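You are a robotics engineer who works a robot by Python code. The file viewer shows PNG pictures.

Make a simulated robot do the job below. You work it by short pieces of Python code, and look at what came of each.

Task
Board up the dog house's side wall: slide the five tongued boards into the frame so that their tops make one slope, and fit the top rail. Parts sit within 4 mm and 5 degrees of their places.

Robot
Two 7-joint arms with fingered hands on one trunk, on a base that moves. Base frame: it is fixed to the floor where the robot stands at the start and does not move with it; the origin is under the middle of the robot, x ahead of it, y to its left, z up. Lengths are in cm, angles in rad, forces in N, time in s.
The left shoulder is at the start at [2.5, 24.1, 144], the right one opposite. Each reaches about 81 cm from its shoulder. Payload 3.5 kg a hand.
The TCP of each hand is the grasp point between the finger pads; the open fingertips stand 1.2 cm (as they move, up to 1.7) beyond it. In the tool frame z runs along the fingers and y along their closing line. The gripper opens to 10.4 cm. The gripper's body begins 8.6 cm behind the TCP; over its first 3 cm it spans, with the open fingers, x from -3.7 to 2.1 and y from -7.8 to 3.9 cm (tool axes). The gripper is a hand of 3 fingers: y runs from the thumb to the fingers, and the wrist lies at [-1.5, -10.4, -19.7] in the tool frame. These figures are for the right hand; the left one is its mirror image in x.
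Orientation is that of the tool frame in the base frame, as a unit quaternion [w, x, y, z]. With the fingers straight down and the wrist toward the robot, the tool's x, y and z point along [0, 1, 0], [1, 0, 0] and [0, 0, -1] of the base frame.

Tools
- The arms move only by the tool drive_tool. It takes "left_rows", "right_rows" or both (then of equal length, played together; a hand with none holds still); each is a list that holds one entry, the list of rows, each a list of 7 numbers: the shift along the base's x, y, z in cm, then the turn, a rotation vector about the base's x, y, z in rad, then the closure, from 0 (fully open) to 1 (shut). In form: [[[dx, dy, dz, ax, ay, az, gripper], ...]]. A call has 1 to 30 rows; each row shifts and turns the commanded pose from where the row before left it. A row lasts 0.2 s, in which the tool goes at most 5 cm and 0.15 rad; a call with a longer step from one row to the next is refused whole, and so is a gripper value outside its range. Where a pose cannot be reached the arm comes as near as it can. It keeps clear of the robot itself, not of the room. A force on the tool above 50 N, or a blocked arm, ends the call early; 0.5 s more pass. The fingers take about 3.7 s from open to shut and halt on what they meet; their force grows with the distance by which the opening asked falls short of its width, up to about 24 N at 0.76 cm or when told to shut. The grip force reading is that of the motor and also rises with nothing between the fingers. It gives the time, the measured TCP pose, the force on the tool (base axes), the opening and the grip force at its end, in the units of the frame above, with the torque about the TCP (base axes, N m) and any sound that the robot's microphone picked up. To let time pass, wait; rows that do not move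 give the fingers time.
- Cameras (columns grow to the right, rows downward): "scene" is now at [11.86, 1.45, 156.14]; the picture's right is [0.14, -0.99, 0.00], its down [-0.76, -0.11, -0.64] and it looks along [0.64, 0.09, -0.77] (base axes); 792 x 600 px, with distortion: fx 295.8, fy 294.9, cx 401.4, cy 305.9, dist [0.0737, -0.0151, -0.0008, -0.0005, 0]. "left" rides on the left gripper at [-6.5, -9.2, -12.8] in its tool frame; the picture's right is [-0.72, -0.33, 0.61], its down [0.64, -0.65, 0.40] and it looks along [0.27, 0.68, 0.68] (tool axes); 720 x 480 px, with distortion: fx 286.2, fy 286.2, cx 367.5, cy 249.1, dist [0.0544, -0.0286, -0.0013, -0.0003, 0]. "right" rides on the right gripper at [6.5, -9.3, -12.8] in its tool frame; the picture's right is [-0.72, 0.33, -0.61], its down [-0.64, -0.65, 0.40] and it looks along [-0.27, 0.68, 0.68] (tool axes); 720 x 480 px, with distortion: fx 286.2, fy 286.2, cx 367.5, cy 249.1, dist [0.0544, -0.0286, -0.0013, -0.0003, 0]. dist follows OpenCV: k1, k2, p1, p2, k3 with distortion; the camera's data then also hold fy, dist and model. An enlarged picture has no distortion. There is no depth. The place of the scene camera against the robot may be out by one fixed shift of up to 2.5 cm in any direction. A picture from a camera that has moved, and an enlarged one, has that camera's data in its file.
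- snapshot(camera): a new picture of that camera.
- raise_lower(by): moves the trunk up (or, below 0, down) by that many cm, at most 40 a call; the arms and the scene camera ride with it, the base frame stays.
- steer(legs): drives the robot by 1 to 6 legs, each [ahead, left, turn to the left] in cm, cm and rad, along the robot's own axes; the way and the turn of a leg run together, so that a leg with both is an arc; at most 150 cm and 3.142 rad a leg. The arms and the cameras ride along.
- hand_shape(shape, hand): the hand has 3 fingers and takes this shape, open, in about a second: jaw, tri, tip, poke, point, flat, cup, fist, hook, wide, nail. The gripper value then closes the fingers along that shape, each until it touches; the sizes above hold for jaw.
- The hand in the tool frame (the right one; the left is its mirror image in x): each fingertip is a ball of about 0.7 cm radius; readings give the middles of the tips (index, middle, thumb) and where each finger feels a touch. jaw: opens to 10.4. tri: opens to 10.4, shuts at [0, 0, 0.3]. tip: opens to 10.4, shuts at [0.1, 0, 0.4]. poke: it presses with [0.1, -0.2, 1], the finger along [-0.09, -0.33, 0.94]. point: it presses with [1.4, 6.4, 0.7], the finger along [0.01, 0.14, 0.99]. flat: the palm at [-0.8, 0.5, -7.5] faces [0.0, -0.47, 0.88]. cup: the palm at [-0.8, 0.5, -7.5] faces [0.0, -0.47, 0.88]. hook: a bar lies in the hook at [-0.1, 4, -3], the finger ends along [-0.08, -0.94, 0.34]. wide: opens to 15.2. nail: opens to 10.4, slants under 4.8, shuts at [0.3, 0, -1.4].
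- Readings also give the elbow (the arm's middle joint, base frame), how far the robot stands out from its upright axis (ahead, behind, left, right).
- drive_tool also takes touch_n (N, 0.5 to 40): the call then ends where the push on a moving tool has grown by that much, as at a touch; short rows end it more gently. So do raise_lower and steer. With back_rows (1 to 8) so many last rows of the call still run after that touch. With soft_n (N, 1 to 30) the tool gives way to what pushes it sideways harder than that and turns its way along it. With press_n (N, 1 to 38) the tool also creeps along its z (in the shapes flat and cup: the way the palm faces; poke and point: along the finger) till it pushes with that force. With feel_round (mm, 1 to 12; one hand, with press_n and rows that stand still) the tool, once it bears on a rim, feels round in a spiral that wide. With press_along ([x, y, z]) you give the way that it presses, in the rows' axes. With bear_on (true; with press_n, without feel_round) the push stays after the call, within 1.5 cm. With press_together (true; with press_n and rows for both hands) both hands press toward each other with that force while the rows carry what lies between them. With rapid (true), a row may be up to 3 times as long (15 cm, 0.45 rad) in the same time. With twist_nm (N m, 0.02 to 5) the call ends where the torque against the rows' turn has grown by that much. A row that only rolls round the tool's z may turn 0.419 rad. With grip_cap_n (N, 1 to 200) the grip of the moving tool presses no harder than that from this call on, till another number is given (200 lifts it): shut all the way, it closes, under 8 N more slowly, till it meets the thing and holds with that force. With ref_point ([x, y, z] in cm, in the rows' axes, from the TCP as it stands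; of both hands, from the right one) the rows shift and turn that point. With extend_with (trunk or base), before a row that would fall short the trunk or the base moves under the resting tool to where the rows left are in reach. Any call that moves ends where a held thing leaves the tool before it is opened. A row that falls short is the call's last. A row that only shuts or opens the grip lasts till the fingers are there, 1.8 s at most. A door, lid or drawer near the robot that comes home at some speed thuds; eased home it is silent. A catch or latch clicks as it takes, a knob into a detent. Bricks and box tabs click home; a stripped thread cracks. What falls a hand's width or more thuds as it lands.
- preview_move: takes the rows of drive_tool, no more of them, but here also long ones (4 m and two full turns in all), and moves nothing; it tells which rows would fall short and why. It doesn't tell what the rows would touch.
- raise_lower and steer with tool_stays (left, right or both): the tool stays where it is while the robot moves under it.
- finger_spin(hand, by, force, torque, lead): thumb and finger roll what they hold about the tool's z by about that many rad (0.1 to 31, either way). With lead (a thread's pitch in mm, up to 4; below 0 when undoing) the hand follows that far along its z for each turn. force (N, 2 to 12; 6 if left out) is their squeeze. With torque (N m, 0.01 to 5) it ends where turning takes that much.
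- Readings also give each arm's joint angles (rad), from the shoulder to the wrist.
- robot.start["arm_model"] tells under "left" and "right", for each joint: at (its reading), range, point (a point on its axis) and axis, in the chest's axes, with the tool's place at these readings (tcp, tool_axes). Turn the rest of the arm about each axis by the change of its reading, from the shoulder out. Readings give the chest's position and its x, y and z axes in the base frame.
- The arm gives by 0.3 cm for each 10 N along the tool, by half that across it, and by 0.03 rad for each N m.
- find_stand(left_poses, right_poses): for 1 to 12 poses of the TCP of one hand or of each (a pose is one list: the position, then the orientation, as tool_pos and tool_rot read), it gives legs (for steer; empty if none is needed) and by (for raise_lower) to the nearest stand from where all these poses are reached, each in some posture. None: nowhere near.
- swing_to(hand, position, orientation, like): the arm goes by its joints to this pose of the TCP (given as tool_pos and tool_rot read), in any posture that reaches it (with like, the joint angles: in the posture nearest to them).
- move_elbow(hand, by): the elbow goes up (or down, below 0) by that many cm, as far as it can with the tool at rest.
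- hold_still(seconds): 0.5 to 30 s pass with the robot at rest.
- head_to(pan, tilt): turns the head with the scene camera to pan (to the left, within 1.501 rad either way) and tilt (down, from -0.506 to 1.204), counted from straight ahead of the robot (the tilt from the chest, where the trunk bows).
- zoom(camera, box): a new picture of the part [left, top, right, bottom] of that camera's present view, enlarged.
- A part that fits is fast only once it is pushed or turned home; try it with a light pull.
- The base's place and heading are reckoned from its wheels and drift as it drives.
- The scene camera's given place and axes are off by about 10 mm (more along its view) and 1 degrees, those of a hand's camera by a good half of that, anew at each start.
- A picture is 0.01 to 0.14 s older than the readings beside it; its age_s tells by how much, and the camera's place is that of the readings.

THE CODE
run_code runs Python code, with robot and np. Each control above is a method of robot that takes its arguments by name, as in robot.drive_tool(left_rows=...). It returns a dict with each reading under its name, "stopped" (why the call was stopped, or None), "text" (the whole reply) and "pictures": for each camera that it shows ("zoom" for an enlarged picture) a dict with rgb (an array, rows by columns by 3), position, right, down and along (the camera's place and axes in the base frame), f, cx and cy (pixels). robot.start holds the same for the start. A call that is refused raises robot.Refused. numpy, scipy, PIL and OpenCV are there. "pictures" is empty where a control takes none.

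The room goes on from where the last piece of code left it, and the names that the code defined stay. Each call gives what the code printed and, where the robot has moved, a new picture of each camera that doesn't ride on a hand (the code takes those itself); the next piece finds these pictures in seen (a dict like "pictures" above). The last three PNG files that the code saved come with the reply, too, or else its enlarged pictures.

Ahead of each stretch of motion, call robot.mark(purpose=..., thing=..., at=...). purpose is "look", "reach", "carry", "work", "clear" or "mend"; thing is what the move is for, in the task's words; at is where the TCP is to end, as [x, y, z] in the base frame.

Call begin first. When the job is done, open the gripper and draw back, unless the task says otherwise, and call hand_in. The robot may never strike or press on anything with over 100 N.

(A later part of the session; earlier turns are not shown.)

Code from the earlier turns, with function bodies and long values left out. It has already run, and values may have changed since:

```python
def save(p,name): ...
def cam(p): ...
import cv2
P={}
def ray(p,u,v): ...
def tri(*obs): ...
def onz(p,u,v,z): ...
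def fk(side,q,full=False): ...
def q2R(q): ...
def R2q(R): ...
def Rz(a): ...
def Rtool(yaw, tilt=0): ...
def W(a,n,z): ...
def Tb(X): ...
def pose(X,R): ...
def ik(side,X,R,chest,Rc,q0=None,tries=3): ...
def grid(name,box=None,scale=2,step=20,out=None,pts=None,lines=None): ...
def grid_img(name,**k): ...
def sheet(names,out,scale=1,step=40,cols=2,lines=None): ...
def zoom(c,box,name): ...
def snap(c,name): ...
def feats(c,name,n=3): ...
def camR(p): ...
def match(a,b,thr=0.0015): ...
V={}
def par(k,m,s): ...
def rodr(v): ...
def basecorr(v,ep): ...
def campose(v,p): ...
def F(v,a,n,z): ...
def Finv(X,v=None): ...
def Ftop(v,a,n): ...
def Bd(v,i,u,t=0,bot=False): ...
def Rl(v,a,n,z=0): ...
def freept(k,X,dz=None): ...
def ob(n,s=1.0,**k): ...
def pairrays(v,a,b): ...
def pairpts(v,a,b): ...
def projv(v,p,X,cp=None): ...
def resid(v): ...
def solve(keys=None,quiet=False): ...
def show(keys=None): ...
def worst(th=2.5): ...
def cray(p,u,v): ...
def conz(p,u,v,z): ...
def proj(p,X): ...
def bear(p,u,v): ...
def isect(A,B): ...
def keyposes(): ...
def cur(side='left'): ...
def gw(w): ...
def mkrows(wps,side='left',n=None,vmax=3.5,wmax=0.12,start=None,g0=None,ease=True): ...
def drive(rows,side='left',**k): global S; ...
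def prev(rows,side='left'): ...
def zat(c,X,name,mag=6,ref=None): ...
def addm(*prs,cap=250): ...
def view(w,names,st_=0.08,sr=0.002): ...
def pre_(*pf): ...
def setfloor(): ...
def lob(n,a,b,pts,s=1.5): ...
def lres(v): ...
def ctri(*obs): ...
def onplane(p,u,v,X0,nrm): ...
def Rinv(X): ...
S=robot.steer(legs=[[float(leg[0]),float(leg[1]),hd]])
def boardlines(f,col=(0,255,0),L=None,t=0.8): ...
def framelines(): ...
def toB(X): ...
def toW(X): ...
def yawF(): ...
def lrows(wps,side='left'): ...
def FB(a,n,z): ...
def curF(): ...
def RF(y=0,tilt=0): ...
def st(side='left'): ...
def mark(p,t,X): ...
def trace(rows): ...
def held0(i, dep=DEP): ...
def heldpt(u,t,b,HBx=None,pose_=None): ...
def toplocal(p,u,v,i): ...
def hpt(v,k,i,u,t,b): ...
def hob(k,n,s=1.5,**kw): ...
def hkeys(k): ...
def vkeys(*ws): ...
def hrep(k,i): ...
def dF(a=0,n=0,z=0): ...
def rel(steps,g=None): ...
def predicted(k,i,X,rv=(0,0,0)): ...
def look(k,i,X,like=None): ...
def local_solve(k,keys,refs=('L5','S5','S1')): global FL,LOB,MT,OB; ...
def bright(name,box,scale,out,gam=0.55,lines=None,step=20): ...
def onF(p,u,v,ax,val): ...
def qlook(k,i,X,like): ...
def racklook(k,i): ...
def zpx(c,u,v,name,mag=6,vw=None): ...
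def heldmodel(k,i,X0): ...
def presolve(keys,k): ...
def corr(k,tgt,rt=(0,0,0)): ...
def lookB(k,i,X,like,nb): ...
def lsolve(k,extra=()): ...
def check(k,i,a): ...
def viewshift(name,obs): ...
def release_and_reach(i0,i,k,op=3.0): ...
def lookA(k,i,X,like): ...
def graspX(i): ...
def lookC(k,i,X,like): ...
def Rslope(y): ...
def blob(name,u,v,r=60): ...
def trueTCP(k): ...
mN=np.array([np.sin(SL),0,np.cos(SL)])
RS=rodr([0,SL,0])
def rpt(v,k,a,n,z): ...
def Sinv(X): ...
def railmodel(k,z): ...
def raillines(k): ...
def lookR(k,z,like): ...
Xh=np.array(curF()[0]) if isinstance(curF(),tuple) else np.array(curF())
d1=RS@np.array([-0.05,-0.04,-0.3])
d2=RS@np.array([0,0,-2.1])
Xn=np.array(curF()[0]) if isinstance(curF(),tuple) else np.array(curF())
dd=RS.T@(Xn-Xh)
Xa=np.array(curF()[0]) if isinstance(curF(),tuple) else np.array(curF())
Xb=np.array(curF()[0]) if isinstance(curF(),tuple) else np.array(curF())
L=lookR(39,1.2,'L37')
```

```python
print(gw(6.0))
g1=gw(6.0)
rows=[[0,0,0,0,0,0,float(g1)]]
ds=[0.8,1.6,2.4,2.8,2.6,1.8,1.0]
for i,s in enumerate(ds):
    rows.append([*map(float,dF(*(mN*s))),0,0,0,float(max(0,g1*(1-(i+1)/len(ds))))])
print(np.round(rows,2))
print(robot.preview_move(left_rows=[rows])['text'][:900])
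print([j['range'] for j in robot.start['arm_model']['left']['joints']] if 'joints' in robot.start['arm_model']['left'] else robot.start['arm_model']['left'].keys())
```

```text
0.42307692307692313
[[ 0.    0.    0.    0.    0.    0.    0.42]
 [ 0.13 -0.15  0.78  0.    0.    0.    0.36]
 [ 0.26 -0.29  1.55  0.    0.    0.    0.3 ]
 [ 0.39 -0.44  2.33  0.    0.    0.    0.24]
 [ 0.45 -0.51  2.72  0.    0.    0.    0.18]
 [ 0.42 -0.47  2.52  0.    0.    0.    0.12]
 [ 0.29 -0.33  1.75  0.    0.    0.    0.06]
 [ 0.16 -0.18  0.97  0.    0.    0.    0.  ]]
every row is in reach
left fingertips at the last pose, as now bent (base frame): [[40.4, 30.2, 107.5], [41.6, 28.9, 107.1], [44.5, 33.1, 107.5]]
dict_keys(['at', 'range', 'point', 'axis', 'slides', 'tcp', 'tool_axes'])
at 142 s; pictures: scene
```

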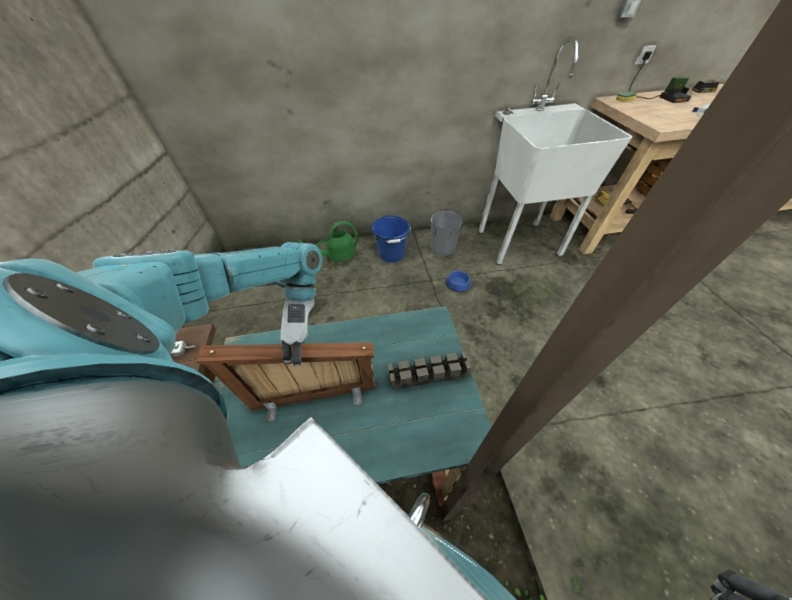

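```python
ds=[0.8,1.8,2.8,3.2,3.0,2.2,1.2]
rows=[[0,0,0,0,0,0,float(g1)]]+[[*map(float,dF(*(mN*s))),0,0,0,float(max(0,g1*(1-(i+1)/len(ds))))] for i,s in enumerate(ds)]
t=robot.preview_move(left_rows=[rows])['text'];print(t[:200])
if t.startswith('every row'):
    mark('clear','top rail',cur()[0]+dF(*(mN*sum(ds))))
    drive(rows)
    snap('left','l40')
    zat('scene',Ftop(V,-12,0)+[0,0,2],'s40_L',6);zat('scene',Ftop(V,12,0)-[0,0,2],'s40_R',6);zat('scene',F(V,0,0,14),'s40_A',4)
    zat('left',F(V,0,1,13),'l40_a',1.8,'l40')
    sheet(['s40_L','s40_R','s40_A','l40_a'],'/tmp/sh.png',lines=None)
```

```text
every row is in reach
left fingertips at the last pose, as now bent (base frame): [[40.7, 29.8, 109.5], [41.9, 28.5, 109.0], [44.9, 32.7, 109.4]]
t 144.9 stop None | F [ 3.3   0.52 37.54] yaw -3.140 z [-0.245 -0.002 -0.969] | f(a,n,z) [-0.4  0.1 -0.3] tq [-0.01 -0.   -0.01] w 9.67 gf 0.2 q [0.414, 1.269, -0.597, 1.447, 1.712, -1.923, -2.098]
at 147 s; pictures: scene, sh.png
```

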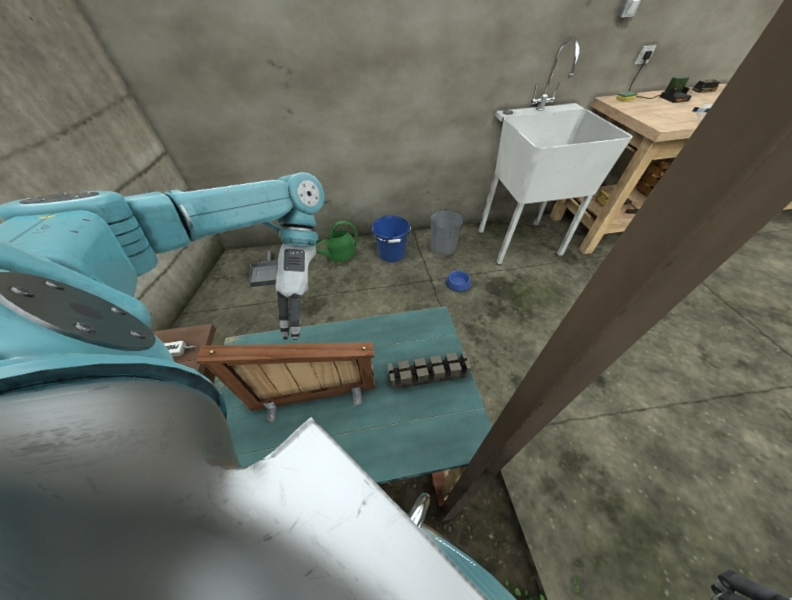

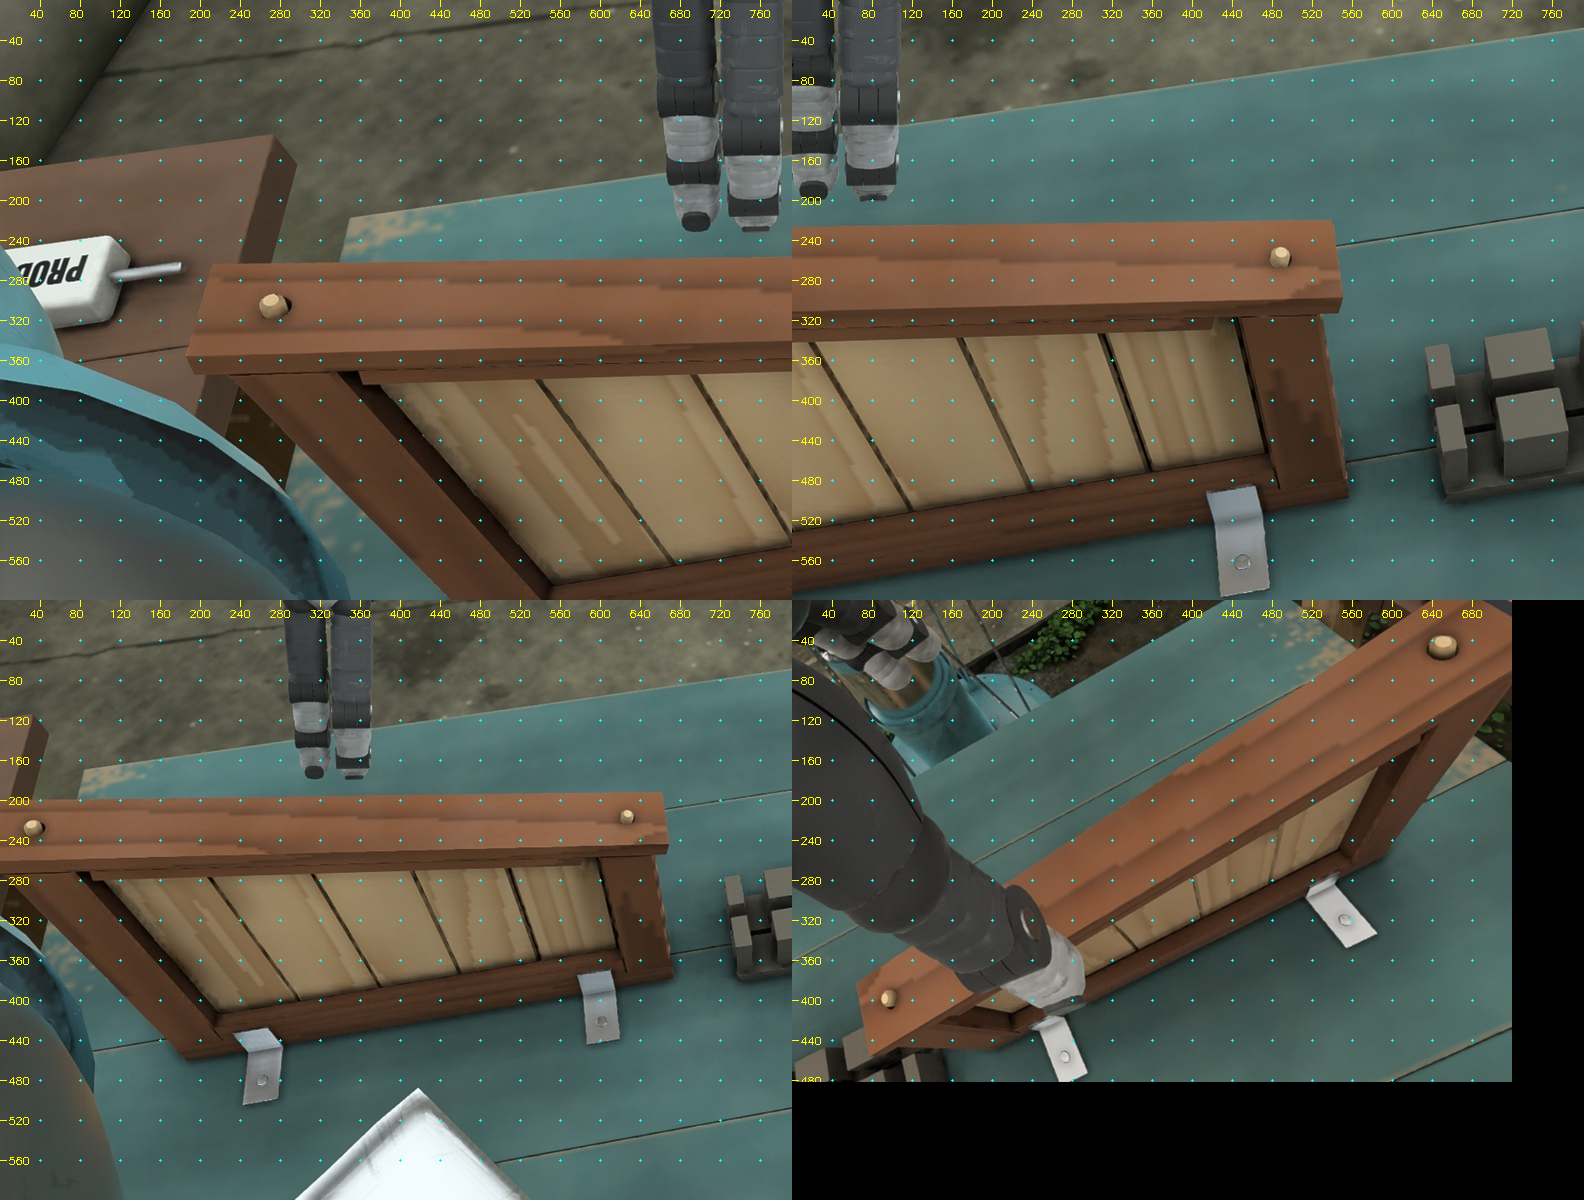

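```python
view('S40',pre_('s40'),0.05,0.001)
for a,b in zip(vkeys('S40'),vkeys('S37')): V[a]=V[b]
print({k:round(float(v),2) for k,v in V.items() if k in ('bw','bt','rw','rh','rL','gi','pi','pw','th','tl')})
def seams(nm,v,u0,u1,n=-0.6):
    g=cv2.cvtColor(P[nm]['rgb'],cv2.COLOR_RGB2GRAY).astype(float)[v,u0:u1]
    from scipy.ndimage import median_filter
    from scipy.signal import find_peaks
    d=median_filter(g,31)-g
    pk,_=find_peaks(d,height=18,distance=20)
    out=[]
    for p in pk:
        w=np.clip(d[max(0,p-5):p+6],0,None);u=u0+max(0,p-5)+(w*np.arange(len(w))).sum()/w.sum()
        out.append(np.round(onF(nm,u,v,1,n),2)[[0,2]].tolist())
    return out
for v in (400,450,500,540): print('L',v,seams('s40_L',v,520,790))
for v in (350,400,450): print('R',v,seams('s40_R',v,5,440))
lines=[(F(V,a,-0.6,3),Ftop(V,a,-0.6),(0,255,255)) for a in (-8.52,-2.84,2.84,8.52)]
sheet(['s40_L','s40_R'],'/tmp/sh.png',lines=lines+raillines(39))
```

```text
{'tl': 0.62, 'pw': 3.35, 'rL': 19.01, 'rw': 3.96, 'rh': 16.53}
L 400 [[-8.71, 19.4], [-3.11, 17.57]]
L 450 [[-8.75, 15.11], [-3.12, 13.14]]
L 500 [[-8.74, 10.4], [-3.14, 8.31]]
L 540 [[-8.72, 6.29]]
R 350 [[-3.11, 19.03], [2.51, 17.23], [8.27, 15.38]]
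R 400 [[-3.1, 14.7], [2.51, 12.78], [8.25, 10.82]]
R 450 [[-3.1, 9.97], [2.54, 7.92], [8.24, 5.84]]
at 147 s; pictures: sh.png
```

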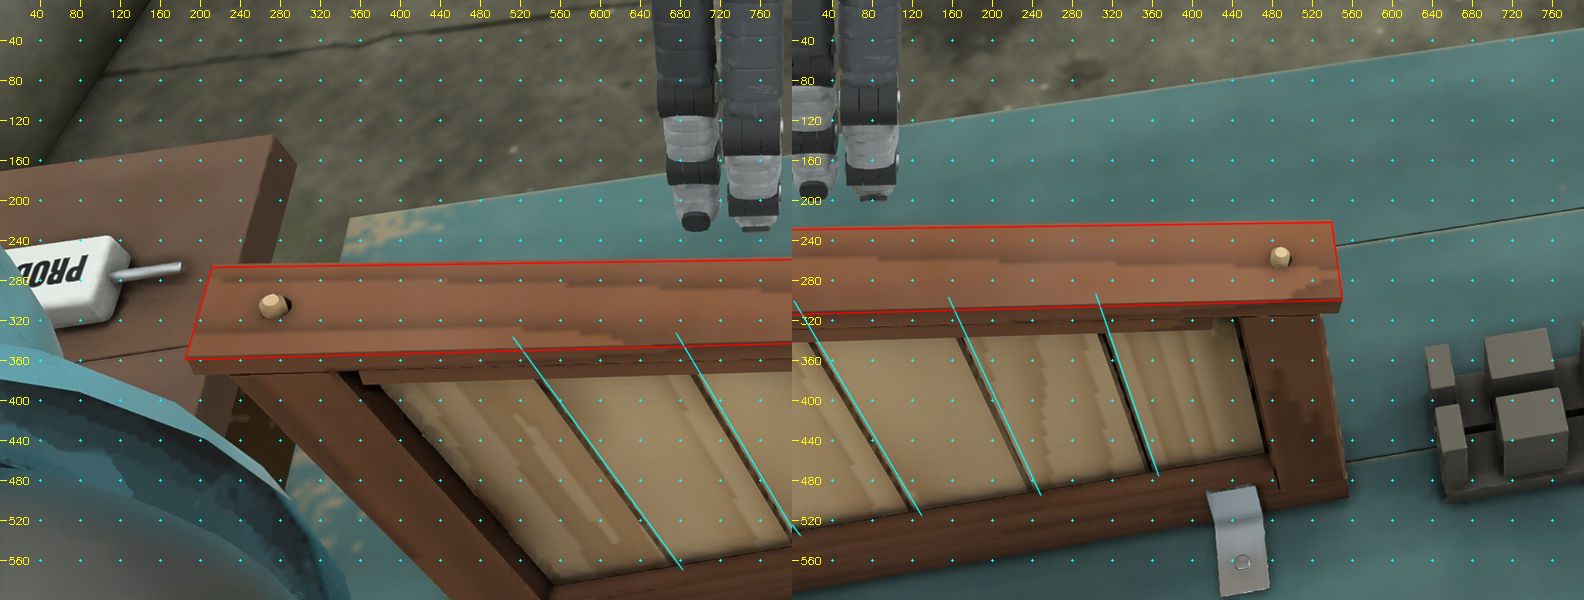

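```python
bright('s40_R',(150,320,490,500),5,'/tmp/b1.png',0.6,step=10)
bright('s40_R',(290,330,370,400),14,'/tmp/b2.png',0.6,step=5)
bright('s40_R',(420,310,500,380),14,'/tmp/b3.png',0.6,step=5)
```

```text
at 147 s; pictures: b1.png, b2.png, b3.png
```

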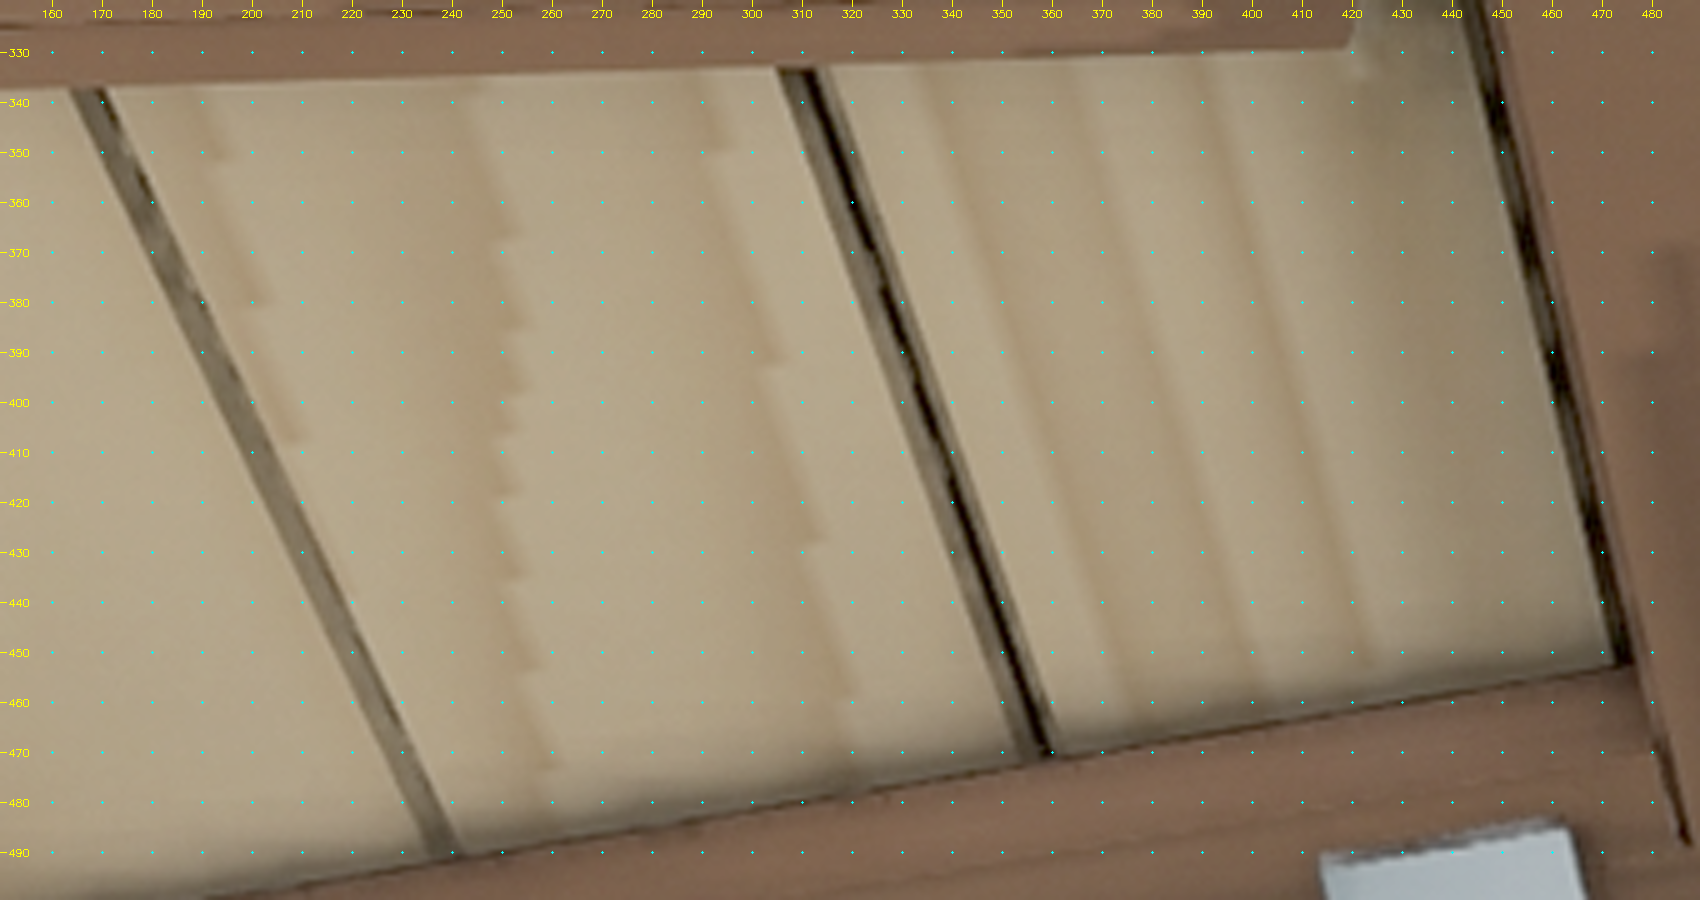

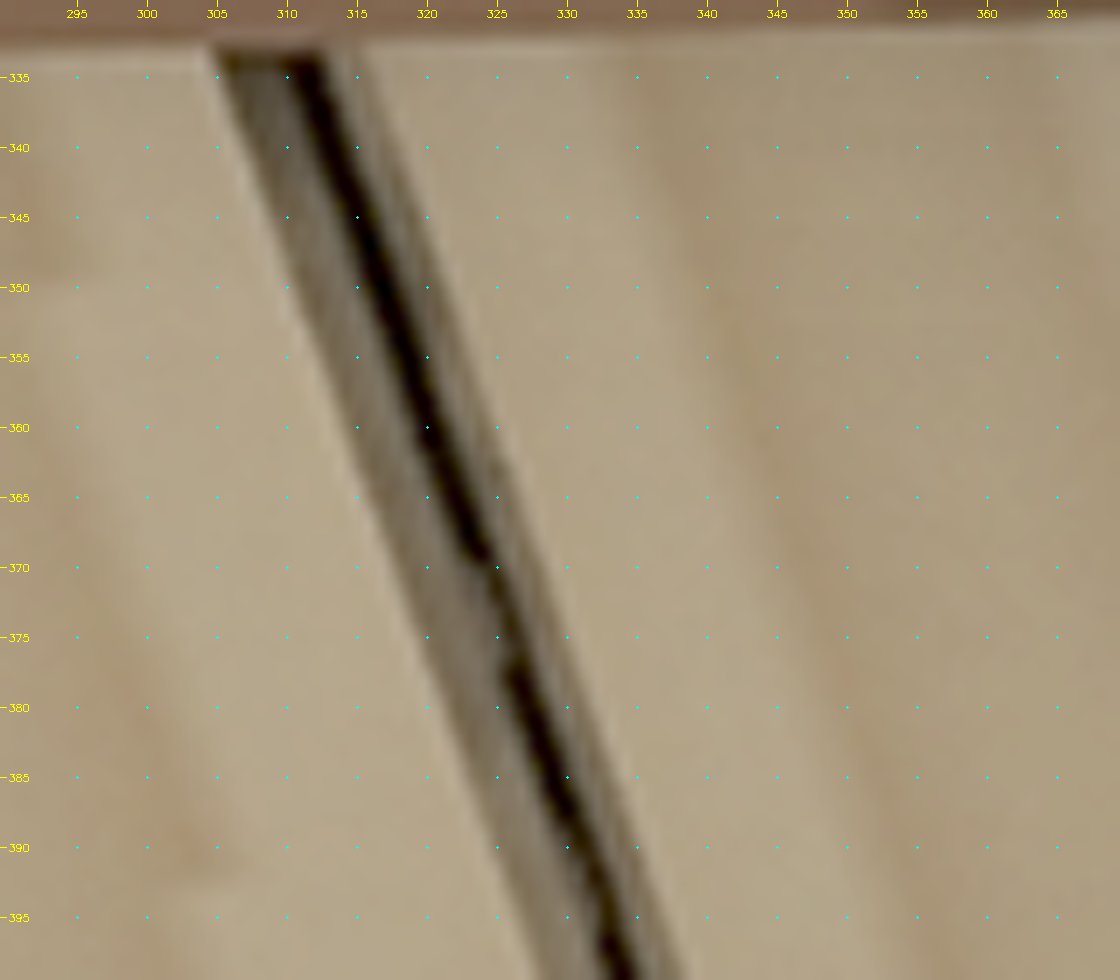

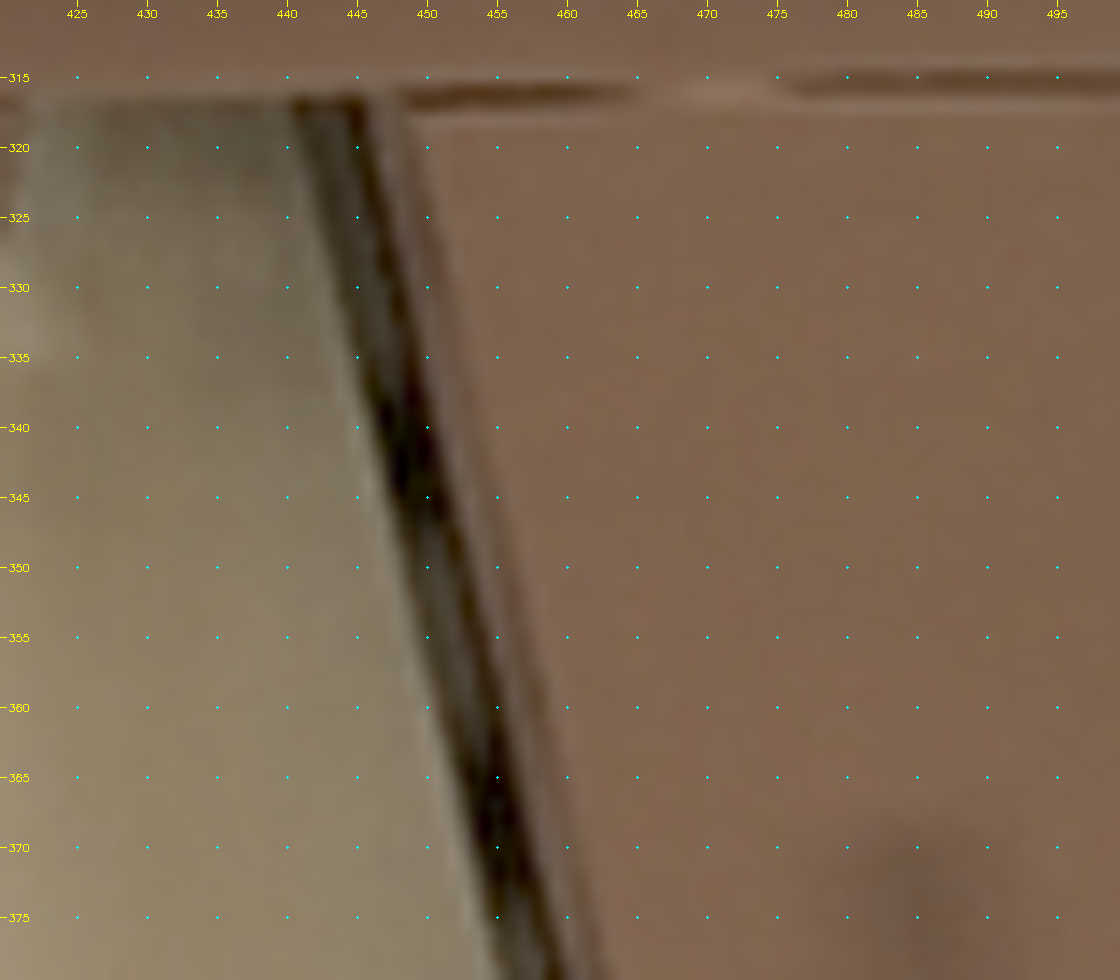

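Request:
hand_in()

```text
Handed in.
```

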